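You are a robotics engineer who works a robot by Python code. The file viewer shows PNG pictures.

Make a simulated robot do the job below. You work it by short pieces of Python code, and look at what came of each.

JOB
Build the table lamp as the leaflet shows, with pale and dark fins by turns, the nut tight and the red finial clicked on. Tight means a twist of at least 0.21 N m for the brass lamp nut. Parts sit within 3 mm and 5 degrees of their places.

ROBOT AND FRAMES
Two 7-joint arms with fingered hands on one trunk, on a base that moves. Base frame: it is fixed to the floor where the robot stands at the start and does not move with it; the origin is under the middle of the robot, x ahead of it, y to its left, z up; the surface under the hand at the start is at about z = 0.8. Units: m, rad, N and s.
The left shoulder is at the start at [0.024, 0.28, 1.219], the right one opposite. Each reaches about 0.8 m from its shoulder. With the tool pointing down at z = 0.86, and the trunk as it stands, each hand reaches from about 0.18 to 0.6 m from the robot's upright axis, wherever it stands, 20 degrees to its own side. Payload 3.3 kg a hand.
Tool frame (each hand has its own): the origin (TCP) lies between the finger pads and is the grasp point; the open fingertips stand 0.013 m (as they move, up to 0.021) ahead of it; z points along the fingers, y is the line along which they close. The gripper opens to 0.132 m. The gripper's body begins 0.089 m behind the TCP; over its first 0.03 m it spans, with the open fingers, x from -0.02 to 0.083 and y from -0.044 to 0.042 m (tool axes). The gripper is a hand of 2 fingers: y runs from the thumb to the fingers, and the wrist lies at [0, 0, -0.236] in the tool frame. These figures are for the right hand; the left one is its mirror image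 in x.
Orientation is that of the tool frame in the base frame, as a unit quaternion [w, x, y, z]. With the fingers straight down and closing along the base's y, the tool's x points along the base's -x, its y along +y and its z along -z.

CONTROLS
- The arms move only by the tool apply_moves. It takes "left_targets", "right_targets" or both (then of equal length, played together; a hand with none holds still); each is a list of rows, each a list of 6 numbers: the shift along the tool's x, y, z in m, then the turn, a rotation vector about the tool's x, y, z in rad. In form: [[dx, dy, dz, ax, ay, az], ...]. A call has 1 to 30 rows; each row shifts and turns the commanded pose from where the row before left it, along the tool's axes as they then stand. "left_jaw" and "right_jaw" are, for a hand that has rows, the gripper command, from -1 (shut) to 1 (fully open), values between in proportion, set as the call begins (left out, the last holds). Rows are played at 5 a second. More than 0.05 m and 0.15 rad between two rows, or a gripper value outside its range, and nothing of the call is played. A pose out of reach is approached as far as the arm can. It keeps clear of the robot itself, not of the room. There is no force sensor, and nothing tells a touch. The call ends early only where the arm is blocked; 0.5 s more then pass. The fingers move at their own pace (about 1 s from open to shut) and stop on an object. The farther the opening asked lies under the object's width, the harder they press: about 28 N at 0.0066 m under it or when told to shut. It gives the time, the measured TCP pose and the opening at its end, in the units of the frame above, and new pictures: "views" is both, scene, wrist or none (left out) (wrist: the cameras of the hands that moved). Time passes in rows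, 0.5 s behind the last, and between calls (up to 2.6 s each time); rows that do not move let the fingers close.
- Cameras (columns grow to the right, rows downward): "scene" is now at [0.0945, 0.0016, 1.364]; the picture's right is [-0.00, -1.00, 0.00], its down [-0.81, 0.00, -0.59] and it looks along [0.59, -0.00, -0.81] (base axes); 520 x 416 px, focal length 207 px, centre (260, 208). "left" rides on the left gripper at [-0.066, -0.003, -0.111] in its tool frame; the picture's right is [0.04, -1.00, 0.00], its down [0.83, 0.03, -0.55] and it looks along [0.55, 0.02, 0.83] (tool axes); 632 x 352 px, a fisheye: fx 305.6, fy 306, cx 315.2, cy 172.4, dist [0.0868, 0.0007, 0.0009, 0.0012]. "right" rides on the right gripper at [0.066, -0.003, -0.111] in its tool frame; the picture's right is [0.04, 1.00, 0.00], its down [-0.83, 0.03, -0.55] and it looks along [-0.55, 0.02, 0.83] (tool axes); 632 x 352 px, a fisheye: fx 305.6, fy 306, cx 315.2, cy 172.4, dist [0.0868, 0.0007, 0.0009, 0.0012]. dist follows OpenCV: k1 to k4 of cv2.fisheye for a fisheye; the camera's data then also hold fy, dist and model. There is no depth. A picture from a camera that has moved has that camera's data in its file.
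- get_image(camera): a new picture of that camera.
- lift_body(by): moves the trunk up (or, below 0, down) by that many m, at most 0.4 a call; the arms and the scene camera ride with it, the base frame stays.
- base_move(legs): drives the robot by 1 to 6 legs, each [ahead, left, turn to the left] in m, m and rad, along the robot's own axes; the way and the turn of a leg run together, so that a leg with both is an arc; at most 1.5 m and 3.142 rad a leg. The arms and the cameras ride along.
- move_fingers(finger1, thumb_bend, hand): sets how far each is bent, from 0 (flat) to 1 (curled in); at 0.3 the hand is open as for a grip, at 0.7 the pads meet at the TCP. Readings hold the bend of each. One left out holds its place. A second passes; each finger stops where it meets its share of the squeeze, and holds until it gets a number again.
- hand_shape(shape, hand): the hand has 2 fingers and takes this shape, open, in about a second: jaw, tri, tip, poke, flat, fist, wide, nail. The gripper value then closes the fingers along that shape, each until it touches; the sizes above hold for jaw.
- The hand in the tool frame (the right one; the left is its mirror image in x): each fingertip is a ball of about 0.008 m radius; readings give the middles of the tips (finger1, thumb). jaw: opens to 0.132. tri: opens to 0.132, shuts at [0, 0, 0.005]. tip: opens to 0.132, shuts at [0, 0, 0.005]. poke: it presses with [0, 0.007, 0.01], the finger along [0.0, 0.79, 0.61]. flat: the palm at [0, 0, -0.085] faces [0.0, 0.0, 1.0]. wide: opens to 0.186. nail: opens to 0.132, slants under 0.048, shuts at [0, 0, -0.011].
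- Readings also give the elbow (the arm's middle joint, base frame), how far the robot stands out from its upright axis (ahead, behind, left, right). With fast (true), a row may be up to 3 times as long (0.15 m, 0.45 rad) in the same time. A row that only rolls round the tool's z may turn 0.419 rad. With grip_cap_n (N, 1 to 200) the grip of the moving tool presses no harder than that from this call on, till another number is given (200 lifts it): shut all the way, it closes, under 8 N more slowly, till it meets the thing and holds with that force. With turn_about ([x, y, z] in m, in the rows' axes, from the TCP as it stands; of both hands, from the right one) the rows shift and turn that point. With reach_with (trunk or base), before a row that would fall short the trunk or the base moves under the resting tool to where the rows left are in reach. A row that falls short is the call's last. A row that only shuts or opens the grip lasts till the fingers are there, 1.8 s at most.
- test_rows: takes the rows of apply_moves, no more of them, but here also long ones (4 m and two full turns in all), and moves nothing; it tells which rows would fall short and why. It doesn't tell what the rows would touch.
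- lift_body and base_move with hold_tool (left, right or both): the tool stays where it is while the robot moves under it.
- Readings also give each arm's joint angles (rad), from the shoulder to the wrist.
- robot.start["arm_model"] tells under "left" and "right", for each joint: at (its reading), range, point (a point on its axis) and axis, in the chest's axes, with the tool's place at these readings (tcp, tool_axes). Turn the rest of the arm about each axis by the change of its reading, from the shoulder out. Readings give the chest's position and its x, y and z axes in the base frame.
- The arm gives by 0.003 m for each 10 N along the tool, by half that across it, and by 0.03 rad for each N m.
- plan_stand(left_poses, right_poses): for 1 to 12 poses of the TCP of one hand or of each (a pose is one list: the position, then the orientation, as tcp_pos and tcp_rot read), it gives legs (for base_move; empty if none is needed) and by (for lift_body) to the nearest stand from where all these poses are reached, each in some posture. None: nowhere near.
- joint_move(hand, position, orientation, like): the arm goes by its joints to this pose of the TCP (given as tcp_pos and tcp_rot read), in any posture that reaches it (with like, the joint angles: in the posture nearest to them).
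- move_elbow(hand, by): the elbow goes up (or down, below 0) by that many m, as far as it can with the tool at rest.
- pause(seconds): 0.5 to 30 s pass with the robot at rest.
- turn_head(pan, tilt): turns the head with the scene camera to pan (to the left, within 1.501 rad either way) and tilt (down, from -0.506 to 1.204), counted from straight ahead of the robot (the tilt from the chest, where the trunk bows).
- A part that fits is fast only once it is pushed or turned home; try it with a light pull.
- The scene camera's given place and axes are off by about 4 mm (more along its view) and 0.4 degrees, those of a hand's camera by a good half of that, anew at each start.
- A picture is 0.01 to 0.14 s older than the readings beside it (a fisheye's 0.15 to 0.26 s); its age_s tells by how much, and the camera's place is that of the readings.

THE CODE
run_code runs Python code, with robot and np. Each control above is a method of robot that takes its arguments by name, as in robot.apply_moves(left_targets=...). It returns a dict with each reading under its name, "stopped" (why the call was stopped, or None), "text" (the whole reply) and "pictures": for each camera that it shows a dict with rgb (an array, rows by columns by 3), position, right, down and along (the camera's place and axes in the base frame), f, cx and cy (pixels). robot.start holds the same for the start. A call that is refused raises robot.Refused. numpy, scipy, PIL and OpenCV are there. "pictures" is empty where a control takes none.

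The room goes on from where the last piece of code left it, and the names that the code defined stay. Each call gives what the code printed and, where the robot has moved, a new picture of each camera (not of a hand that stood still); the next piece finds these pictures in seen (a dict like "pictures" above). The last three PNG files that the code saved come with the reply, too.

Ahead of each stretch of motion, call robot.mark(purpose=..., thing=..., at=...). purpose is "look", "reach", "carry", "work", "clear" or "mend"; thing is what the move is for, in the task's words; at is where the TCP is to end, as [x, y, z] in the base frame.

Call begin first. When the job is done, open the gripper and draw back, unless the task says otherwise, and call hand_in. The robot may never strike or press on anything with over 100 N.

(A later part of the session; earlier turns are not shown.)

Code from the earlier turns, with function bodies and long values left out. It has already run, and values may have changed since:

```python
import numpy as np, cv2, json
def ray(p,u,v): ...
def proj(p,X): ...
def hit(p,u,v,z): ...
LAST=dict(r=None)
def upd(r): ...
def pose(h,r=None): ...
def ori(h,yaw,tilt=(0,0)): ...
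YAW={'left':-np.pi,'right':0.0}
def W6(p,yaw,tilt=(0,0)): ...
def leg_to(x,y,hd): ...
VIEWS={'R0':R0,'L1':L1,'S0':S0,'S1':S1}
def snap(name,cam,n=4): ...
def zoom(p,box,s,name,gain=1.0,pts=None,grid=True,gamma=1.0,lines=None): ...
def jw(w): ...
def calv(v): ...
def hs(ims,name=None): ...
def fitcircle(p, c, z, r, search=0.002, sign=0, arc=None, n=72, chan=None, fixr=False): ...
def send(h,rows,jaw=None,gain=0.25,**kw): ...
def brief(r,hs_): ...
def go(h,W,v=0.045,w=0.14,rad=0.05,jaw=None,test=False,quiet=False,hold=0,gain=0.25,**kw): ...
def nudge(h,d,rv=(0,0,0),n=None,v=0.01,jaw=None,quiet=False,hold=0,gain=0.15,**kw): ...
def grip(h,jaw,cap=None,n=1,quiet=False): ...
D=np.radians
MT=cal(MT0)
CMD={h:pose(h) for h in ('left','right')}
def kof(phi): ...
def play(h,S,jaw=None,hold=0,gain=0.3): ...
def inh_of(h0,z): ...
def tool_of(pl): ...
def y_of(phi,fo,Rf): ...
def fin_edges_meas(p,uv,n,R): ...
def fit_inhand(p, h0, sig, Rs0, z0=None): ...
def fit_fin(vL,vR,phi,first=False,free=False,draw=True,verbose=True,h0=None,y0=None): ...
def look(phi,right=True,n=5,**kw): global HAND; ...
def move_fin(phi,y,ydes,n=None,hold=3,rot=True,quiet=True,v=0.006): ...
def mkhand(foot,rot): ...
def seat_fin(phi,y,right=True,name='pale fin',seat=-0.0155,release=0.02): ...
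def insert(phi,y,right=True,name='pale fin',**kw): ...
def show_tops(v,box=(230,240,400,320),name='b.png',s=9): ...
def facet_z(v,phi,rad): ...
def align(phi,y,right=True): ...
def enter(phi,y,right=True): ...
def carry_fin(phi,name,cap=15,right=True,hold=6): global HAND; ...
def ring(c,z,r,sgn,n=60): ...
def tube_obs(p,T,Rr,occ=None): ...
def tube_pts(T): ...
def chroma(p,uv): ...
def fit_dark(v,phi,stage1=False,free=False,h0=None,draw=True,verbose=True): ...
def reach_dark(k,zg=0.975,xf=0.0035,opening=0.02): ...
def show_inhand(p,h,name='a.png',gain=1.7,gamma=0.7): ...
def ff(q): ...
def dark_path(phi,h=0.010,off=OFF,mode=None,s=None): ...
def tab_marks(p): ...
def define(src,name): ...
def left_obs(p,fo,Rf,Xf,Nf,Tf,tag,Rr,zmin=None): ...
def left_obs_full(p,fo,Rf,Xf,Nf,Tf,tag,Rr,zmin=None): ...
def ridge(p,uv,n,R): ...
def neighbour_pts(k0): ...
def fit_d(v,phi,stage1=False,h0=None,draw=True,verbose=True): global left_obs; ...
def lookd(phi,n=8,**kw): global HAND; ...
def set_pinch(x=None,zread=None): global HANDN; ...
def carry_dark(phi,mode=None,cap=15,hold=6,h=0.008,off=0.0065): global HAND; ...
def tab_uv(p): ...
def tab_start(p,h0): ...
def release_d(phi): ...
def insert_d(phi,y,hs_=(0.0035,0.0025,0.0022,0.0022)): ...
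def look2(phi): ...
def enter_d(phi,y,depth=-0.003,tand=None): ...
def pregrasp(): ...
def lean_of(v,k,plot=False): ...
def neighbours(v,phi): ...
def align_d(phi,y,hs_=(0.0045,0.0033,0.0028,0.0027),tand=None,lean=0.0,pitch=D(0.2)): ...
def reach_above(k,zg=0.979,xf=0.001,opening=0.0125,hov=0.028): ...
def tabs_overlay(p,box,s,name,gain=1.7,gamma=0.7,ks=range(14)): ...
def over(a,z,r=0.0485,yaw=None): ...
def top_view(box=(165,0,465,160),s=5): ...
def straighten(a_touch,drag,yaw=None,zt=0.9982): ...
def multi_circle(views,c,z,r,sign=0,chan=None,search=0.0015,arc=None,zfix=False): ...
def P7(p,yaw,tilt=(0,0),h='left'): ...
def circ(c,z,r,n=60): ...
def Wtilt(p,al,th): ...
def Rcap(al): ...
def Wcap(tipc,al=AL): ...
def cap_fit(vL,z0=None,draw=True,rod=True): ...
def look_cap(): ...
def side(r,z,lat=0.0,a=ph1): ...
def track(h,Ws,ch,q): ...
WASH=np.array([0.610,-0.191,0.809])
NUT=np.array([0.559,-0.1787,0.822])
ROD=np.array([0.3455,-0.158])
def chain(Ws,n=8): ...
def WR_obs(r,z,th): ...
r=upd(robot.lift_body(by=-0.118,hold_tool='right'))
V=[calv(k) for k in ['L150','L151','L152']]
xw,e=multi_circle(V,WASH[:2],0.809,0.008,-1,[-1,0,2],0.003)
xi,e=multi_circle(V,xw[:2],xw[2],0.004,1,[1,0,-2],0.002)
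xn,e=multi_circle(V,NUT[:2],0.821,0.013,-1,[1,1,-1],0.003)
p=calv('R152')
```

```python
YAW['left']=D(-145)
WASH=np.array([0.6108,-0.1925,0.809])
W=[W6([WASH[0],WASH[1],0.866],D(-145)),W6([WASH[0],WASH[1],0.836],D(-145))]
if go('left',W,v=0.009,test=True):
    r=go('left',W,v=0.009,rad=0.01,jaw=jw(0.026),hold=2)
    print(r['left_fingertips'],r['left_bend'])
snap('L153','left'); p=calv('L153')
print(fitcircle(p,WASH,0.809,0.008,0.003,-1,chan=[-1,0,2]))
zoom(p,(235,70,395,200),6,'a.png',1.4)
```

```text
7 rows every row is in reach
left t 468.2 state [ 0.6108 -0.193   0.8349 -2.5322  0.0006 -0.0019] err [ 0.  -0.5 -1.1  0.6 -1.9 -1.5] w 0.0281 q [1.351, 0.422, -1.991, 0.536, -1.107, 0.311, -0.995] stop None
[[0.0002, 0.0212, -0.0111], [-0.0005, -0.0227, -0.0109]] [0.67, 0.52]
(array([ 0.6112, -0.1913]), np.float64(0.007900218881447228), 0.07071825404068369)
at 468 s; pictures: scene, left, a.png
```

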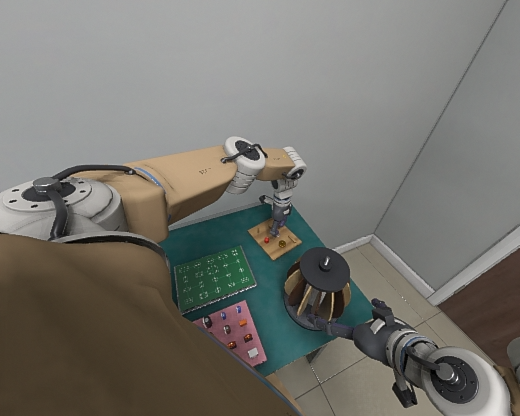

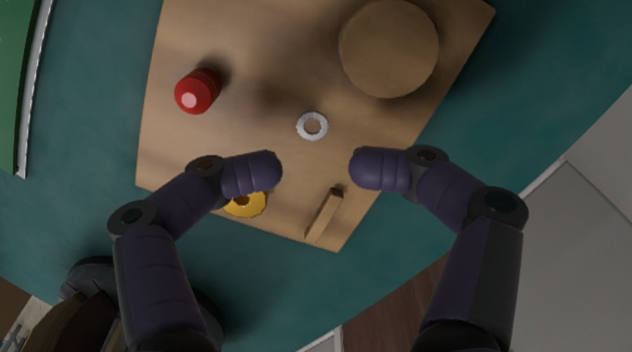

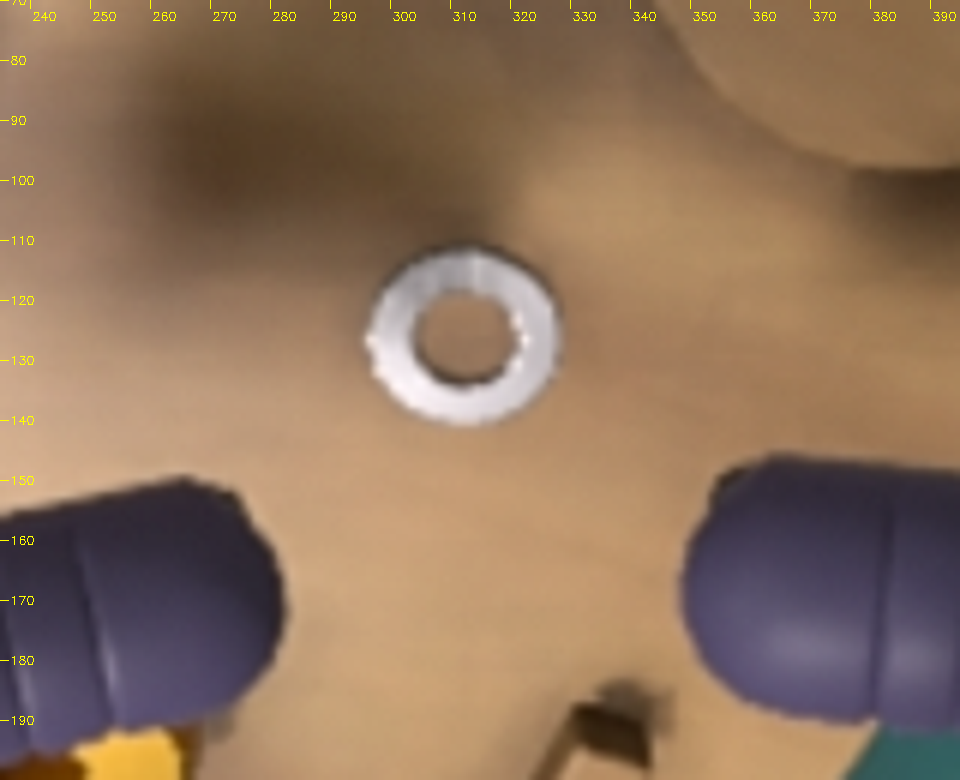

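```python
pm,Rm=tool_of(p); c,rr,_=fitcircle(p,WASH,0.8085,0.008,0.002,-1,chan=[-1,0,2]); wt=Rm.T@(np.r_[c,0.8085]-pm); print(wt,rr)
mid=np.mean(LAST['r']['left_fingertips'],0); print(mid)
d=Rm@np.r_[(wt-mid)[:2],0]; print(d)
W=[W6([pm[0]+d[0],pm[1]+d[1],0.811],D(-145))]
if go('left',W,v=0.008,test=True):
    r=go('left',W,v=0.008,hold=2)
snap('L154','left'); p=calv('L154'); pm,Rm=tool_of(p)
c,rr,_=fitcircle(p,WASH,0.8085,0.008,0.003,-1,chan=[-1,0,2]); print(c,rr,Rm.T@(np.r_[c,0.8085]-pm),LAST['r']['left_fingertips'])
zoom(p,(235,90,395,210),6,'a.png',1.6)
```

```text
[-0.0003  0.0014  0.0276] 0.007926178886584003
[-0.0002 -0.0008 -0.011 ]
[-0.0011  0.0018 -0.    ]
5 rows every row is in reach
left t 469.7 state [ 0.6104 -0.1912  0.8113 -2.5322  0.0025 -0.0013] err [ 0.  -0.4  0.3  2.5 -1.3 -1.5] w 0.0281 q [1.285, 0.346, -2.098, 0.393, -1.026, 0.429, -0.981] stop None
[ 0.6103 -0.1923] 0.007914868112935434 [ 0.0005 -0.0019  0.0024] [[0.0002, 0.0212, -0.0111], [-0.0005, -0.0227, -0.0109]]
at 470 s; pictures: scene, left, a.png
```

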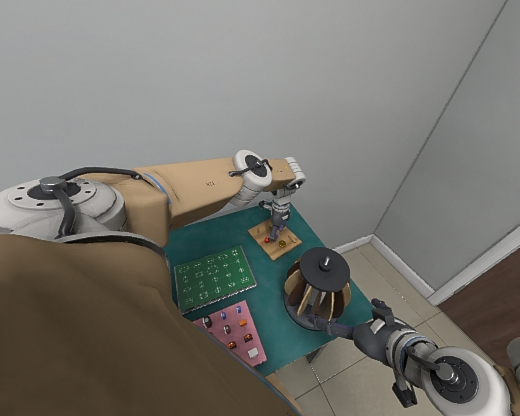

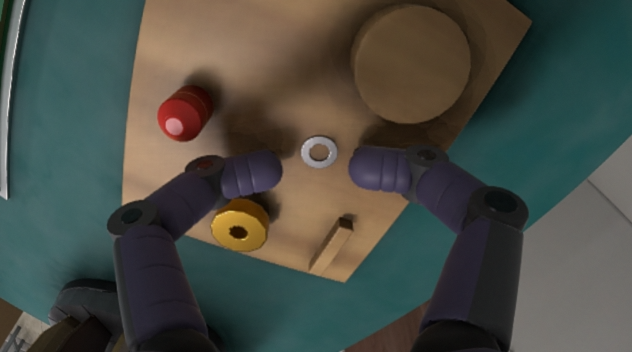

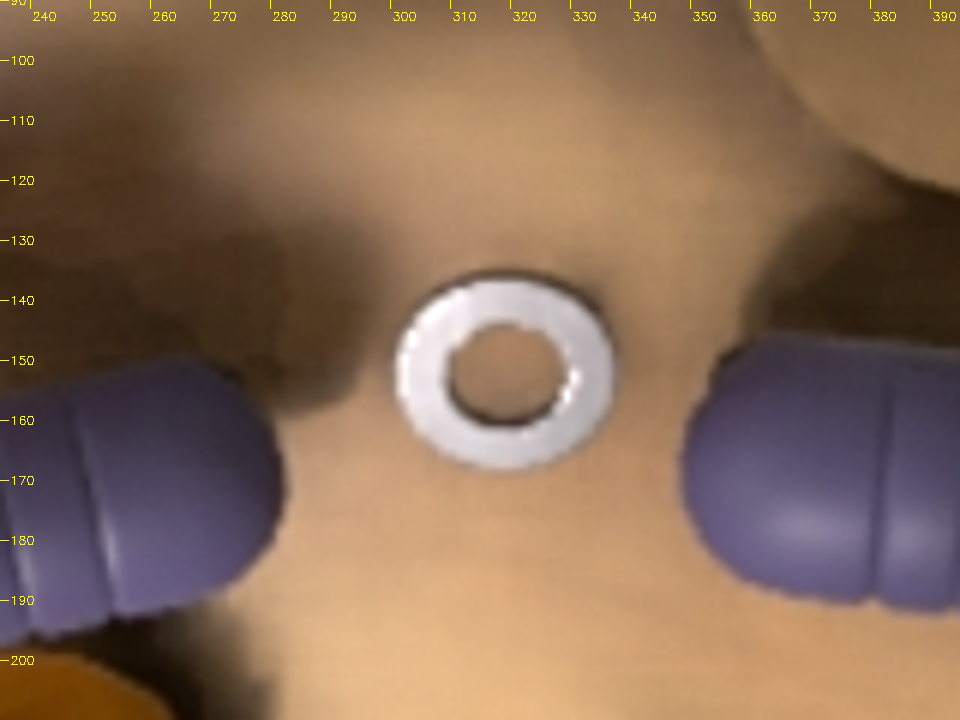

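```python
define('''
def ring_in_tool(name,guess,R0=0.0079,sign=-1,chan=(-1,0,2),search=0.002,arc=None):
    # ring of known radius, level in the tool frame: its centre in the tool frame from one left-camera picture
    p=dict(MT); p['rgb']=VIEWS[name]['rgb']; g=np.array(guess,float); o=np.array(MT['position'])
    for i in range(3):
        c,rr,e=fitcircle(p,g[:2],g[2],R0,search,sign,chan=chan,arc=arc); X=np.r_[c,g[2]]; g=o+(X-o)*R0/rr
    return g,e
''','ring_in_tool')
print(MT.keys())
print(ring_in_tool('L153',[0,0.0014,0.0276]),ring_in_tool('L154',[0.0005,-0.0019,0.0024]))
pm,Rm=pose('left')
r=nudge('left',Rm@np.array([0.0006,-0.0008,0.008]),n=6,hold=2,gain=0)
snap('L155','left'); print(ring_in_tool('L155',[0.0,-0.001,-0.004]),r['left_fingertips'])
zoom(calv('L155'),(235,100,395,220),6,'a.png',1.6)
```

```text
dict_keys(['position', 'right', 'down', 'along', 'f', 'cx', 'cy', 'fy', 'dist', 'model', 'age_s', 'rgb', 'cam', 'tcp'])
(array([-0.0005,  0.0013,  0.0271]), 0.07808222841434145) (array([ 0.0004, -0.0019,  0.0021]), 0.05310225520202778)
left t 471.8 state [ 0.6108 -0.1921  0.8045 -2.5278  0.0006 -0.0019] err [ 0.4 -0.2  1.4 -0.  -1.6  3.3] w 0.0227 q [1.264, 0.309, -2.194, 0.34, -0.97, 0.517, -0.932] stop None
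(array([-0.0001, -0.0013, -0.0058]), 0.0506166637006666) [[0.0002, 0.0191, -0.0122], [-0.0007, -0.0208, -0.0121]]
at 472 s; pictures: scene, left, a.png
```

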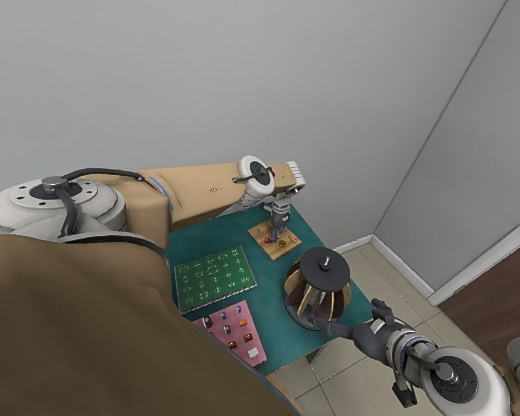

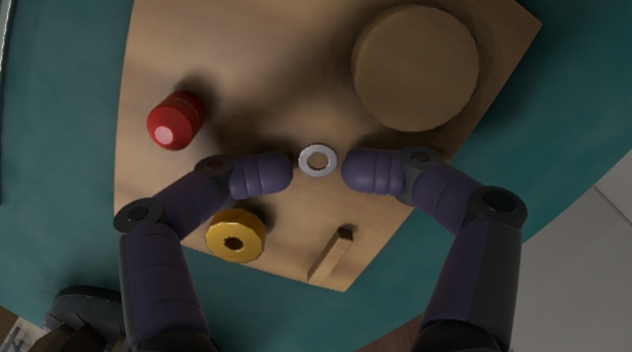

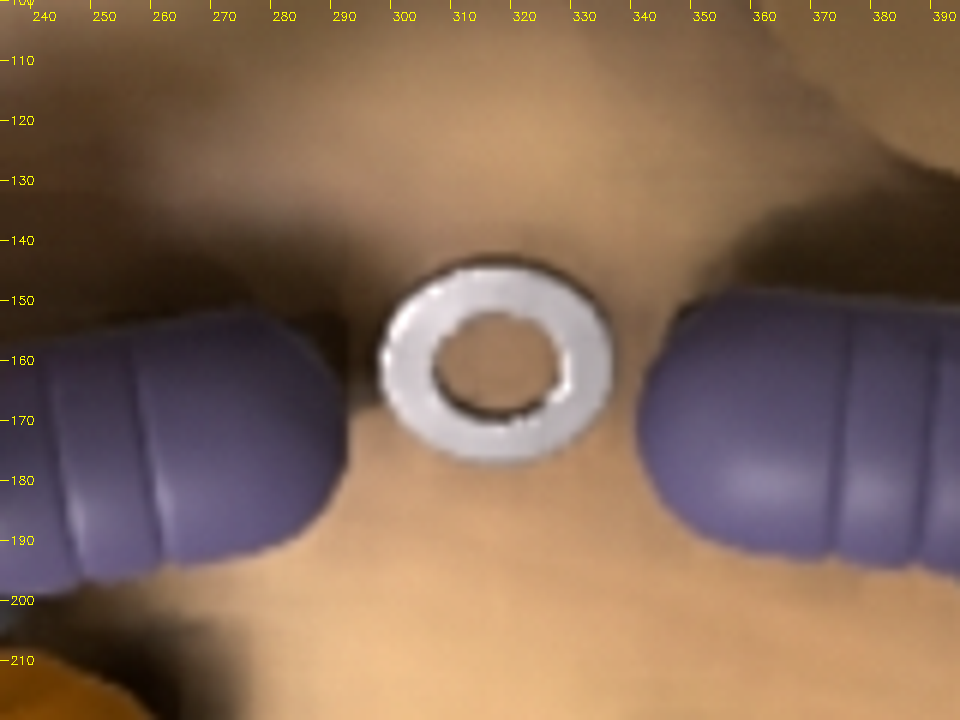

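```python
r=grip('left',-1,cap=5,n=1)
print(r['left_fingertips'],r['left_bend'])
snap('L156','left')
zoom(calv('L156'),(255,120,375,210),8,'a.png',1.6)
```

```text
left t 472.5 state [ 0.611  -0.1926  0.8048 -2.5278  0.      0.    ] err [ 0.6 -0.7  1.7 -0.6  0.3  3.3] w 0.0142 q [1.265, 0.309, -2.196, 0.34, -0.969, 0.518, -0.93] stop None
[[-0.0006, 0.0126, -0.0113], [-0.0007, -0.0149, -0.0117]] [0.72, 0.57]
at 472 s; pictures: scene, left, a.png
```

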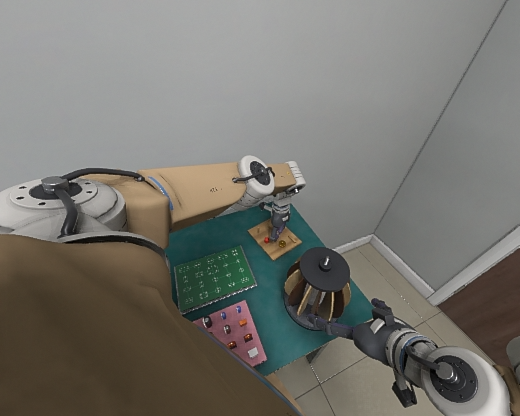

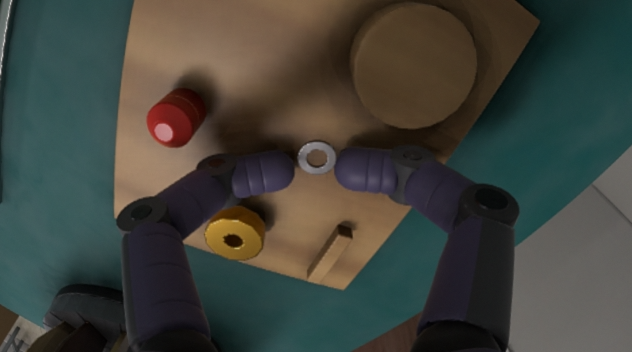

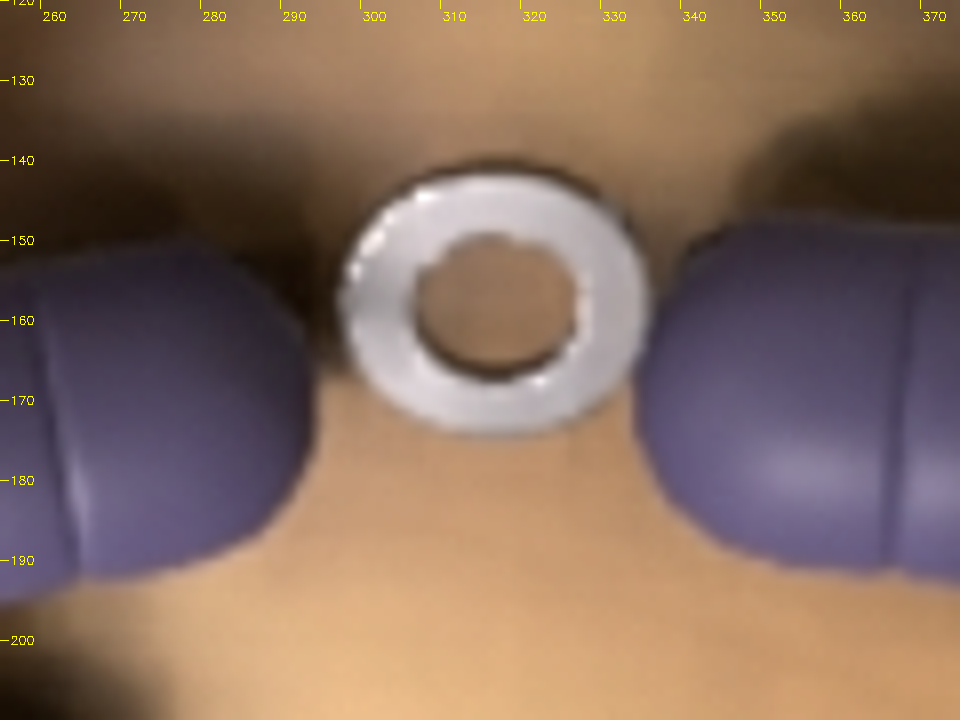

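```python
snap('L157','left')
print(ring_in_tool('L157',[0.0,-0.001,-0.005]))
zoom(calv('L157'),(255,120,375,210),8,'a.png',1.6)
r=robot.get_image(camera='left'); print({k:r[k] for k in r if k.startswith('left') or k=='time_s'})
```

```text
(array([-0.0006, -0.0009, -0.0043]), 0.05975182458897165)
{}
at 472 s; pictures: a.png
```

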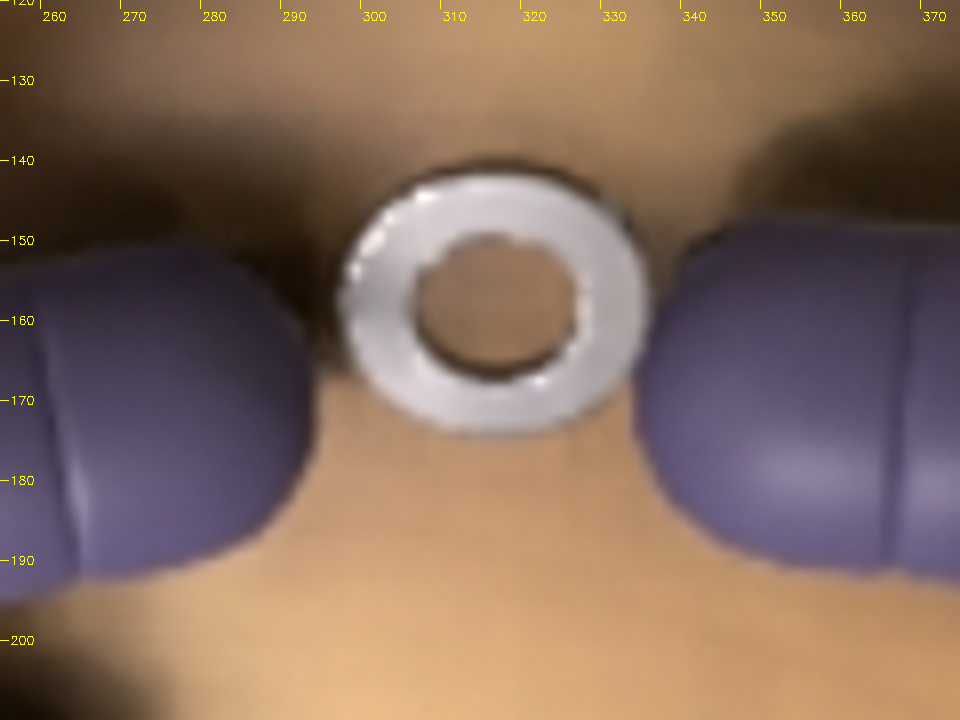

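```python
robot.mark(purpose='carry',thing='washer',at=[ROD[0],ROD[1],1.005])
R_=CMD['left'][1]
r=send('left',[np.zeros(6)]+[np.r_[R_.T@[0,0,0.008],0,0,0]]*5+[np.zeros(6)],None,0.2); brief(r,['left'])
print(r['left_fingertips'],r['left_bend'])
snap('L158','left')
zoom(calv('L158'),(255,120,375,210),8,'a.png',1.6)
```

```text
left t 474.1 state [ 0.6113 -0.1911  0.842  -2.5278 -0.0013 -0.0025] err [ 0.9  0.8 -1.1 -1.9 -2.2  3.3] w 0.0104 q [1.365, 0.463, -1.929, 0.602, -1.14, 0.246, -0.997] stop None
[[0.0001, 0.0121, -0.0108], [-0.0007, -0.0149, -0.0117]] [0.73, 0.56]
at 474 s; pictures: scene, left, a.png
```

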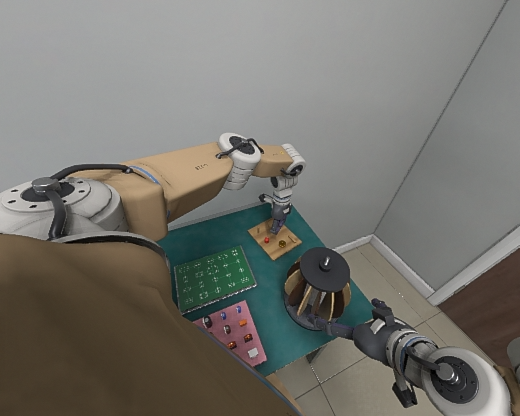

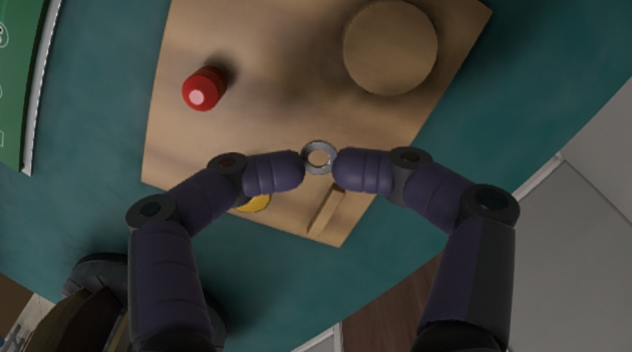

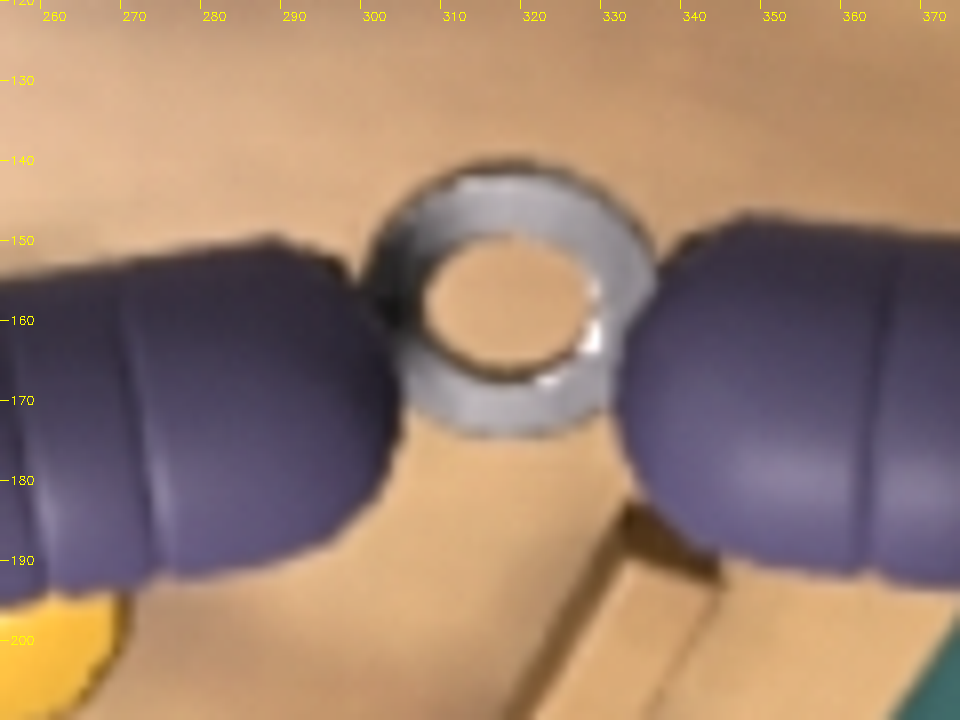

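```python
WT,e=ring_in_tool('L158',[-0.0004,-0.0014,-0.0043],R0=0.0079,sign=0,search=0.0012,arc=None); print(WT,e)
WT=np.array([-0.0005,-0.0015,-0.0043])
Rw=ori('left',D(-194)); tgt=np.r_[ROD,1.046]-Rw@WT; print(tgt)
W=[W6([0.60,-0.19,0.98],D(-152)),W6([0.45,-0.172,1.062],D(-180)),W6([tgt[0]+0.01,tgt[1],1.062],D(-194)),W6(tgt,D(-194))]
if go('left',W,v=0.028,w=0.1,rad=[0.07,0.06,0.012],test=True):
    r=go('left',W,v=0.028,w=0.1,rad=[0.07,0.06,0.012],hold=2)
snap('L159','left'); snap('R159','right')
zoom(calv('L159'),(255,90,375,210),8,'a.png',1.6)
zoom(calv('R159'),(255,190,365,310),8,'b.png',1.3)
```

```text
[-0.0018 -0.0014 -0.0068] 0.11249645559627938
[ 0.3454 -0.1564  1.0417]
17 rows every row is in reach
left t 478.7 state [ 0.3454 -0.1574  1.0411 -3.3841  0.0007  0.006 ] err [ 0.  -1.  -0.6  0.7  6.   1.8] w 0.0105 q [2.042, 0.3, -2.016, 1.827, -1.166, 0.353, -0.581] stop None
at 479 s; pictures: scene, left, a.png, b.png
```

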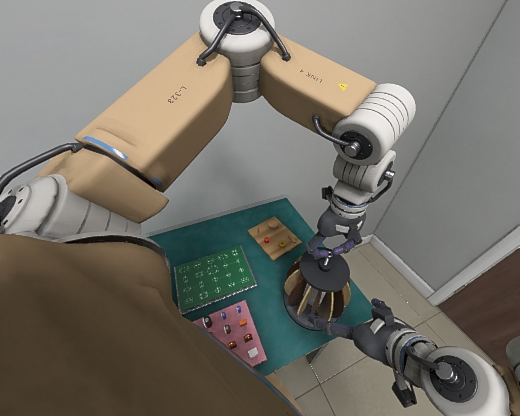

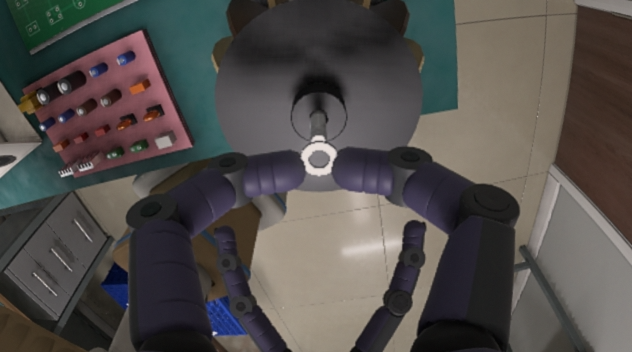

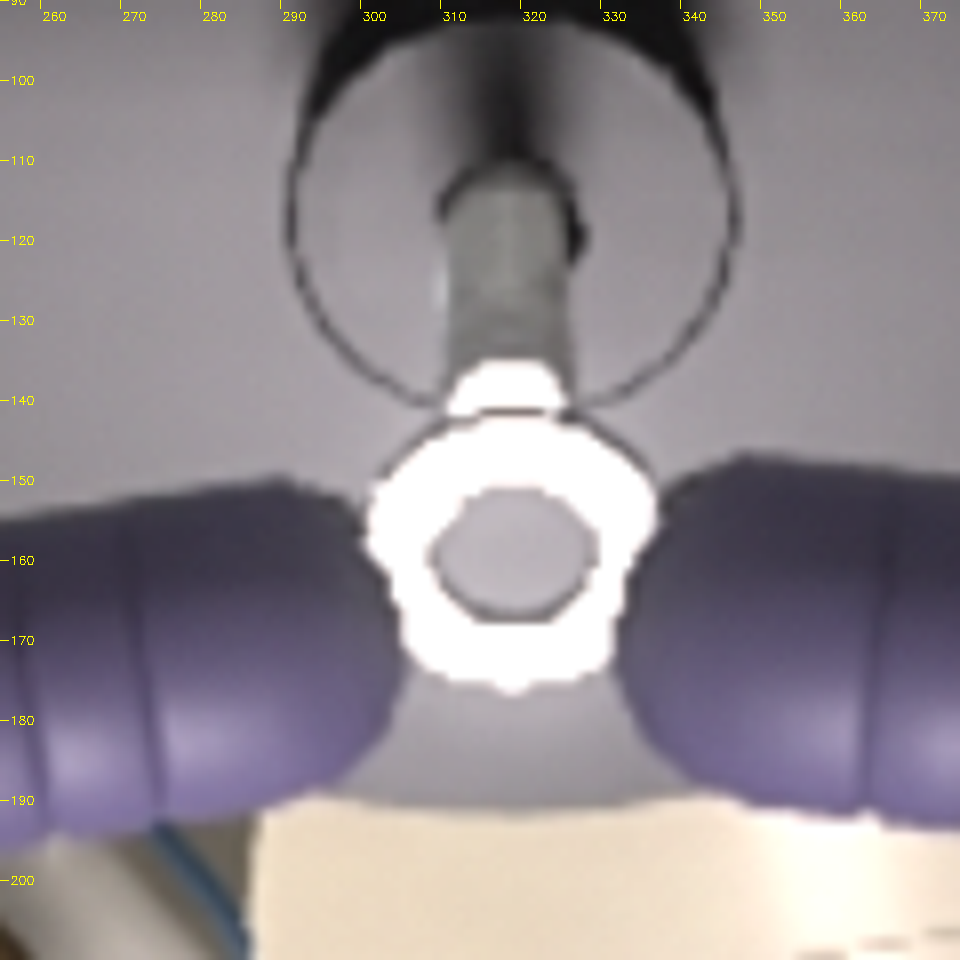

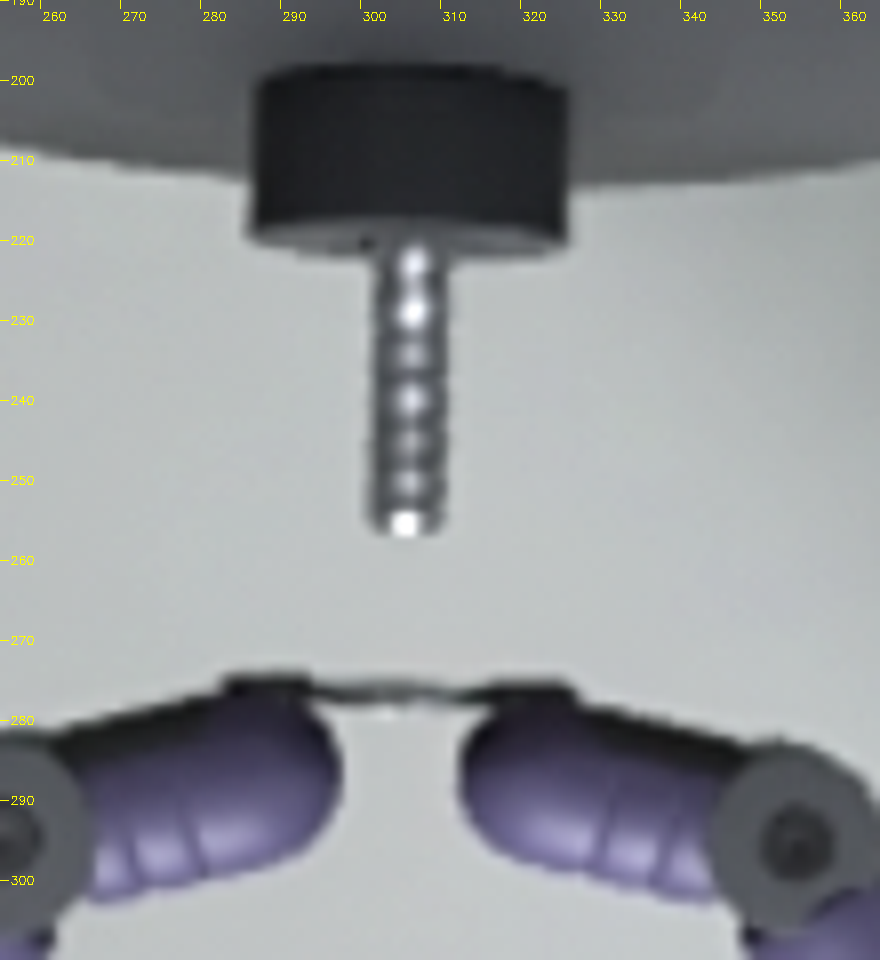

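```python
pr=calv('R159')
def onplane(p,u,v,c=ROD):
    o,d=ray(p,u,v); n=np.r_[np.array(c[:2])-o[:2],0]; n/=np.linalg.norm(n); return o+d*((np.r_[c[:2],0]-o)@n)/(d@n)
for uv in [(306.3,219.5),(305.7,256.5),(304.9,275.6),(304.9,277.6),(301,245),(311,245),(287,210),(326,210)]: print(uv,onplane(pr,*uv))
p=dict(MT); p['rgb']=VIEWS['L159']['rgb']
zoom(p,(295,125,345,180),18,'a.png',1.0)
for z in (-0.0055,-0.0043): 
    w=hit(p,319.1,158.9,z); t=hit(p,318.3,141.3,z+0.0160); print(w,t,t-w)
    c,rr,e=fitcircle(p,w,z,0.0045,0.001,1); print('hole',c,rr,e)
    c,rr,e=fitcircle(p,t,z+0.016,0.0033,0.001,-1,arc=(D(100),D(260))); print('tip',c,rr,e)
    h=hit(p,319,117,z+0.016+0.027); c,rr,e=fitcircle(p,h,z+0.043,0.0143,0.001,-1); print('hub',c,rr,e)
```

```text
(306.3, 219.5) [ 0.3454 -0.1584  1.0049]
(305.7, 256.5) [ 0.3455 -0.158   1.0321]
(304.9, 275.6) [ 0.3455 -0.1581  1.046 ]
(304.9, 277.6) [ 0.3455 -0.1581  1.0474]
(301, 245) [ 0.3446 -0.1616  1.0239]
(311, 245) [ 0.3464 -0.1545  1.0237]
(287, 210) [ 0.3419 -0.1726  0.9983]
(326, 210) [ 0.3489 -0.1443  0.9973]
[-0.0011 -0.0019 -0.0055] [-0.0008 -0.0016  0.0105] [0.0003 0.0003 0.016 ]
hole [-0.0008 -0.0019] 0.004377104565770113 0.09123787079974299
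tip [-0.0007 -0.0017] 0.003287786015979494 0.07640349501273477
hub [-0.0008 -0.002 ] 0.014350059746862867 0.07725671532756355
[-0.0004 -0.0019 -0.0043] [-0.0002 -0.0016  0.0117] [0.0002 0.0003 0.016 ]
hole [-0.0001 -0.0019] 0.004425484009495718 0.0949019138010154
tip [-0.0001 -0.0017] 0.0033187165861277615 0.07613310716848508
hub [-0.0003 -0.002 ] 0.0144636315517282 0.07816109997644988
at 479 s; pictures: a.png
```

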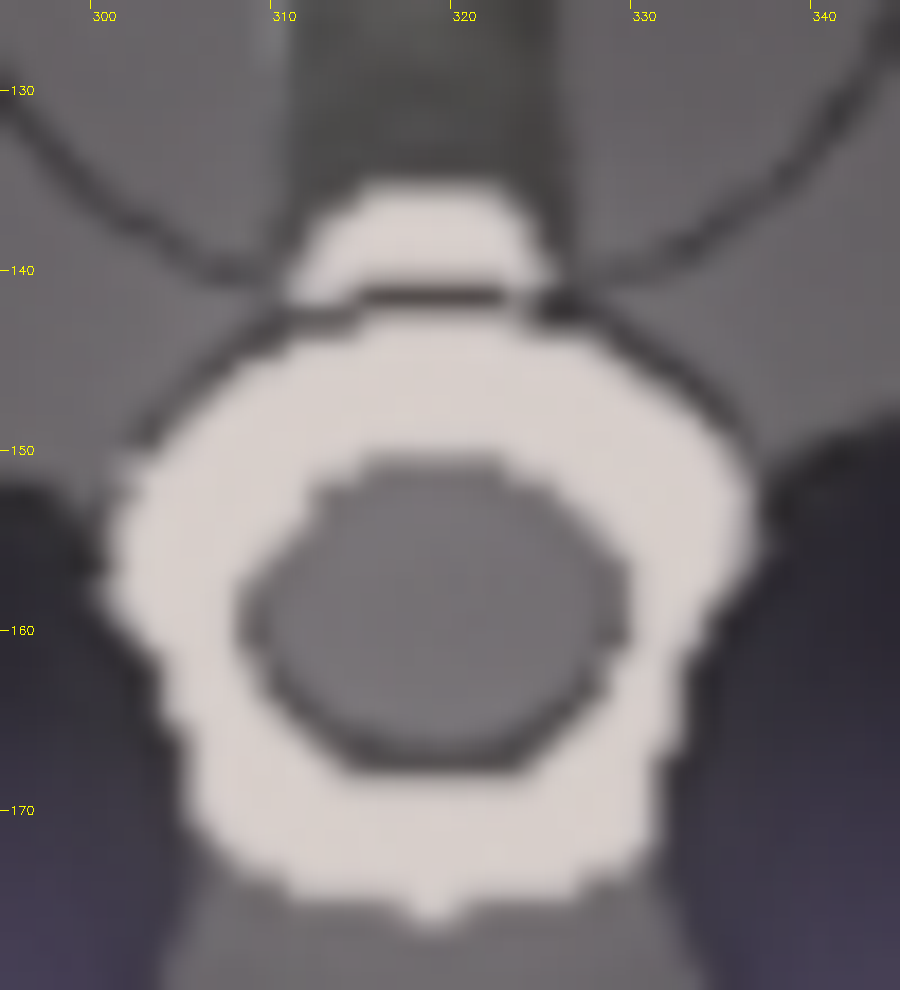

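```python
r=nudge('left',[0,0,-0.012],n=12,hold=2,gain=0)
snap('L160','left'); snap('R160','right')
p=dict(MT); p['rgb']=VIEWS['L160']['rgb']
a=zoom(p,(290,105,350,185),10,None,1.1)
b=zoom(calv('R160'),(275,215,335,295),10,None,1.3); hs([a,b],'a.png')
```

```text
left t 481.6 state [ 0.3466 -0.1553  1.0297 -3.3841 -0.0013  0.0062] err [ 1.2  1.4  0.1 -1.4  4.7  1.4] w 0.01 q [2.018, 0.302, -2.025, 1.833, -1.155, 0.323, -0.578] stop None
at 482 s; pictures: scene, left, a.png
```

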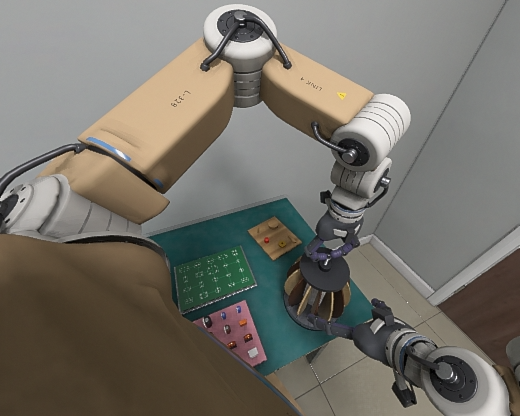

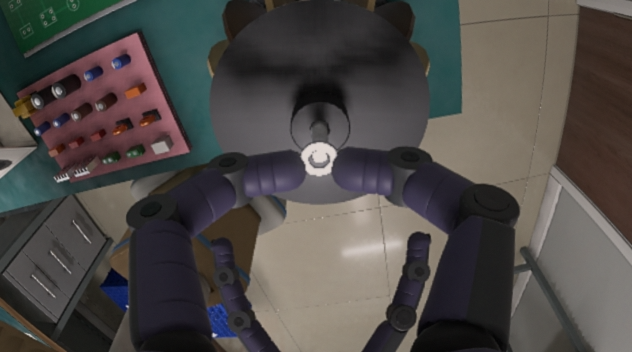

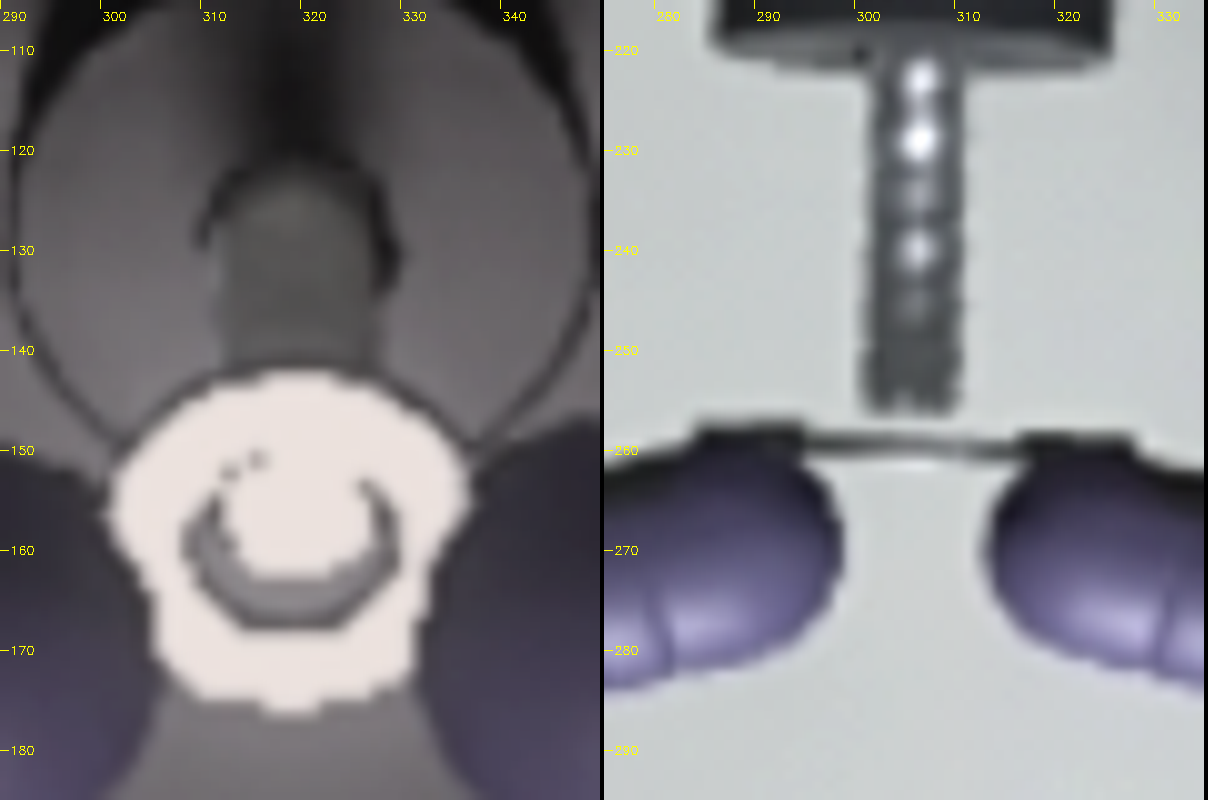

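```python
r=nudge('left',[-0.0001,-0.0002,-0.008],n=9,hold=1,gain=0)
snap('L161','left'); snap('R161','right')
p=dict(MT); p['rgb']=VIEWS['L161']['rgb']
a=zoom(p,(290,105,350,185),10,None,1.1)
b=zoom(calv('R161'),(275,205,335,285),10,None,1.3); hs([a,b],'a.png')
```

```text
left t 483.8 state [ 0.3443 -0.1572  1.0221 -3.3841 -0.0013  0.0062] err [-1.  -0.3  0.5 -1.4  4.7  1.4] w 0.0099 q [1.998, 0.297, -2.032, 1.829, -1.147, 0.305, -0.578] stop None
at 484 s; pictures: scene, left, a.png
```

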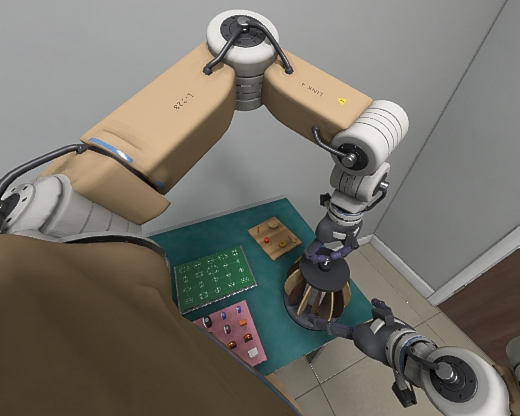

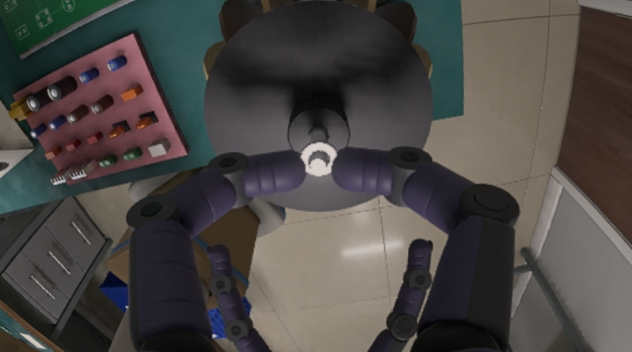

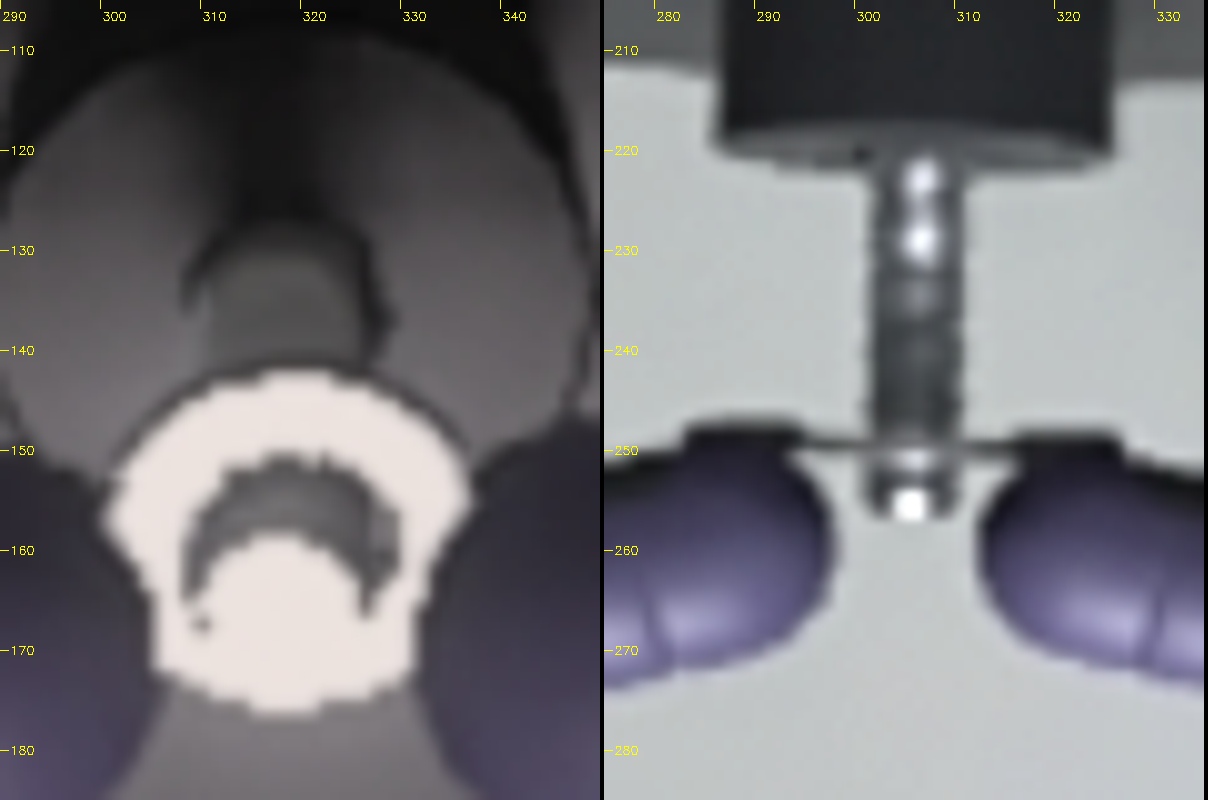

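```python
r=nudge('left',[0.0001,0.0003,-0.019],n=13,hold=1,gain=0)
snap('L162','left'); snap('R162','right')
p=dict(MT); p['rgb']=VIEWS['L162']['rgb']
a=zoom(p,(290,120,350,200),10,None,1.1)
b=zoom(calv('R162'),(275,195,335,275),10,None,1.5); hs([a,b],'a.png')
```

```text
left t 486.7 state [ 0.3458 -0.1571  1.004  -3.3841 -0.0013  0.0062] err [ 0.4 -0.5  1.4 -1.4  4.7  1.4] w 0.0079 q [1.953, 0.293, -2.049, 1.82, -1.127, 0.258, -0.585] stop None
at 487 s; pictures: scene, left, a.png
```

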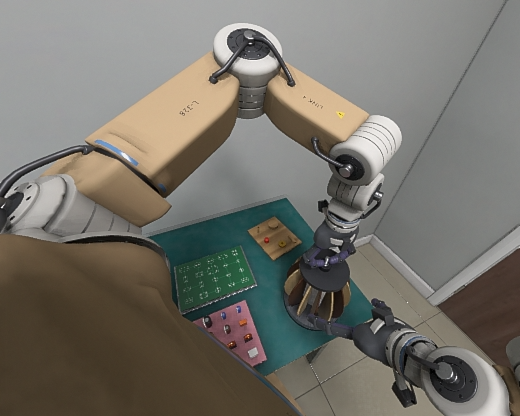

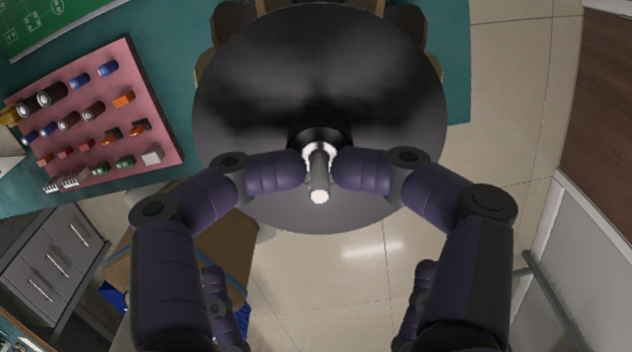

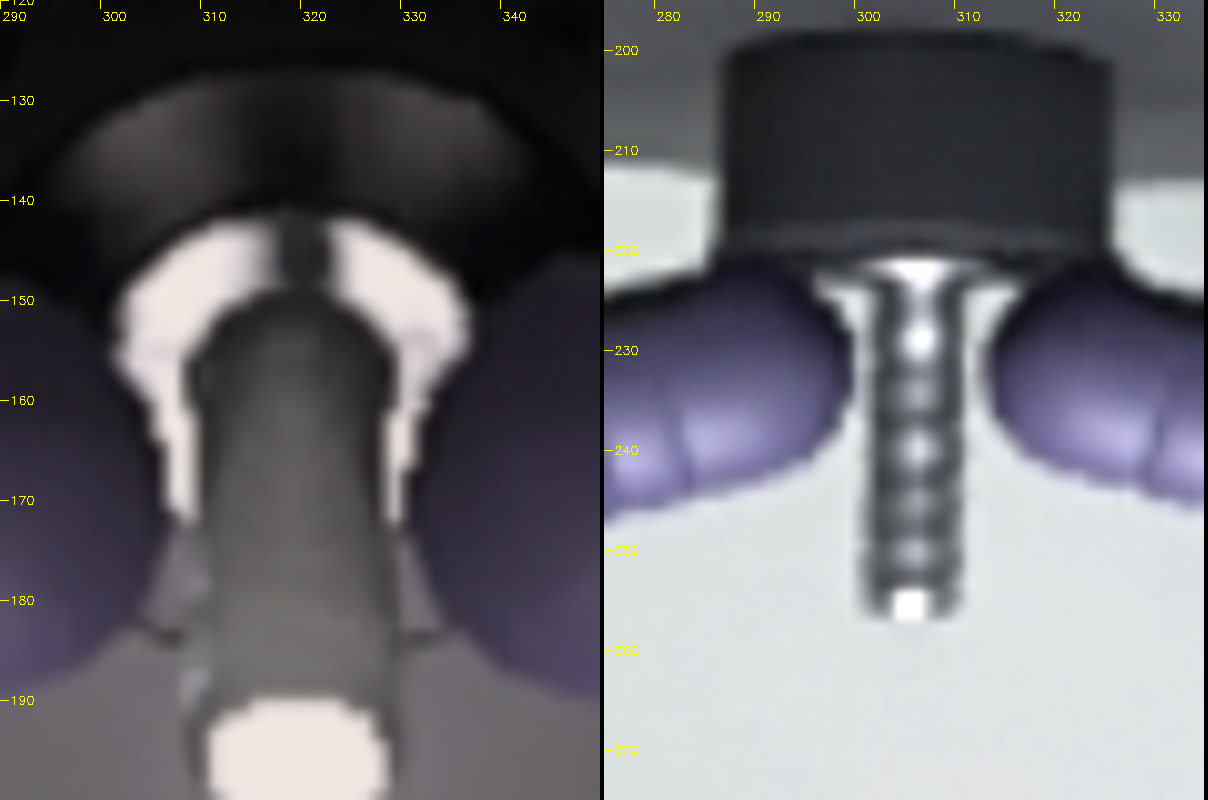

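```python
robot.mark(purpose='clear',thing='washer',at=[0.3455,-0.157,1.05])
r=nudge('left',[0,0,0.001],n=1,jaw=jw(0.028),hold=2,gain=0,grip_cap_n=200)
print(r['left_fingertips'])
snap('R163','right')
b=zoom(calv('R163'),(265,195,345,275),10,'a.png',1.5)
```

```text
left t 487.9 state [ 0.3453 -0.1572  1.0041 -3.3841 -0.0013  0.0062] err [-0.1 -0.6  0.5 -1.4  4.7  1.4] w 0.0289 q [1.953, 0.293, -2.049, 1.82, -1.127, 0.26, -0.583] stop None
[[0.0006, 0.0221, -0.0113], [0.0003, -0.0245, -0.0113]]
at 488 s; pictures: scene, left, a.png
```

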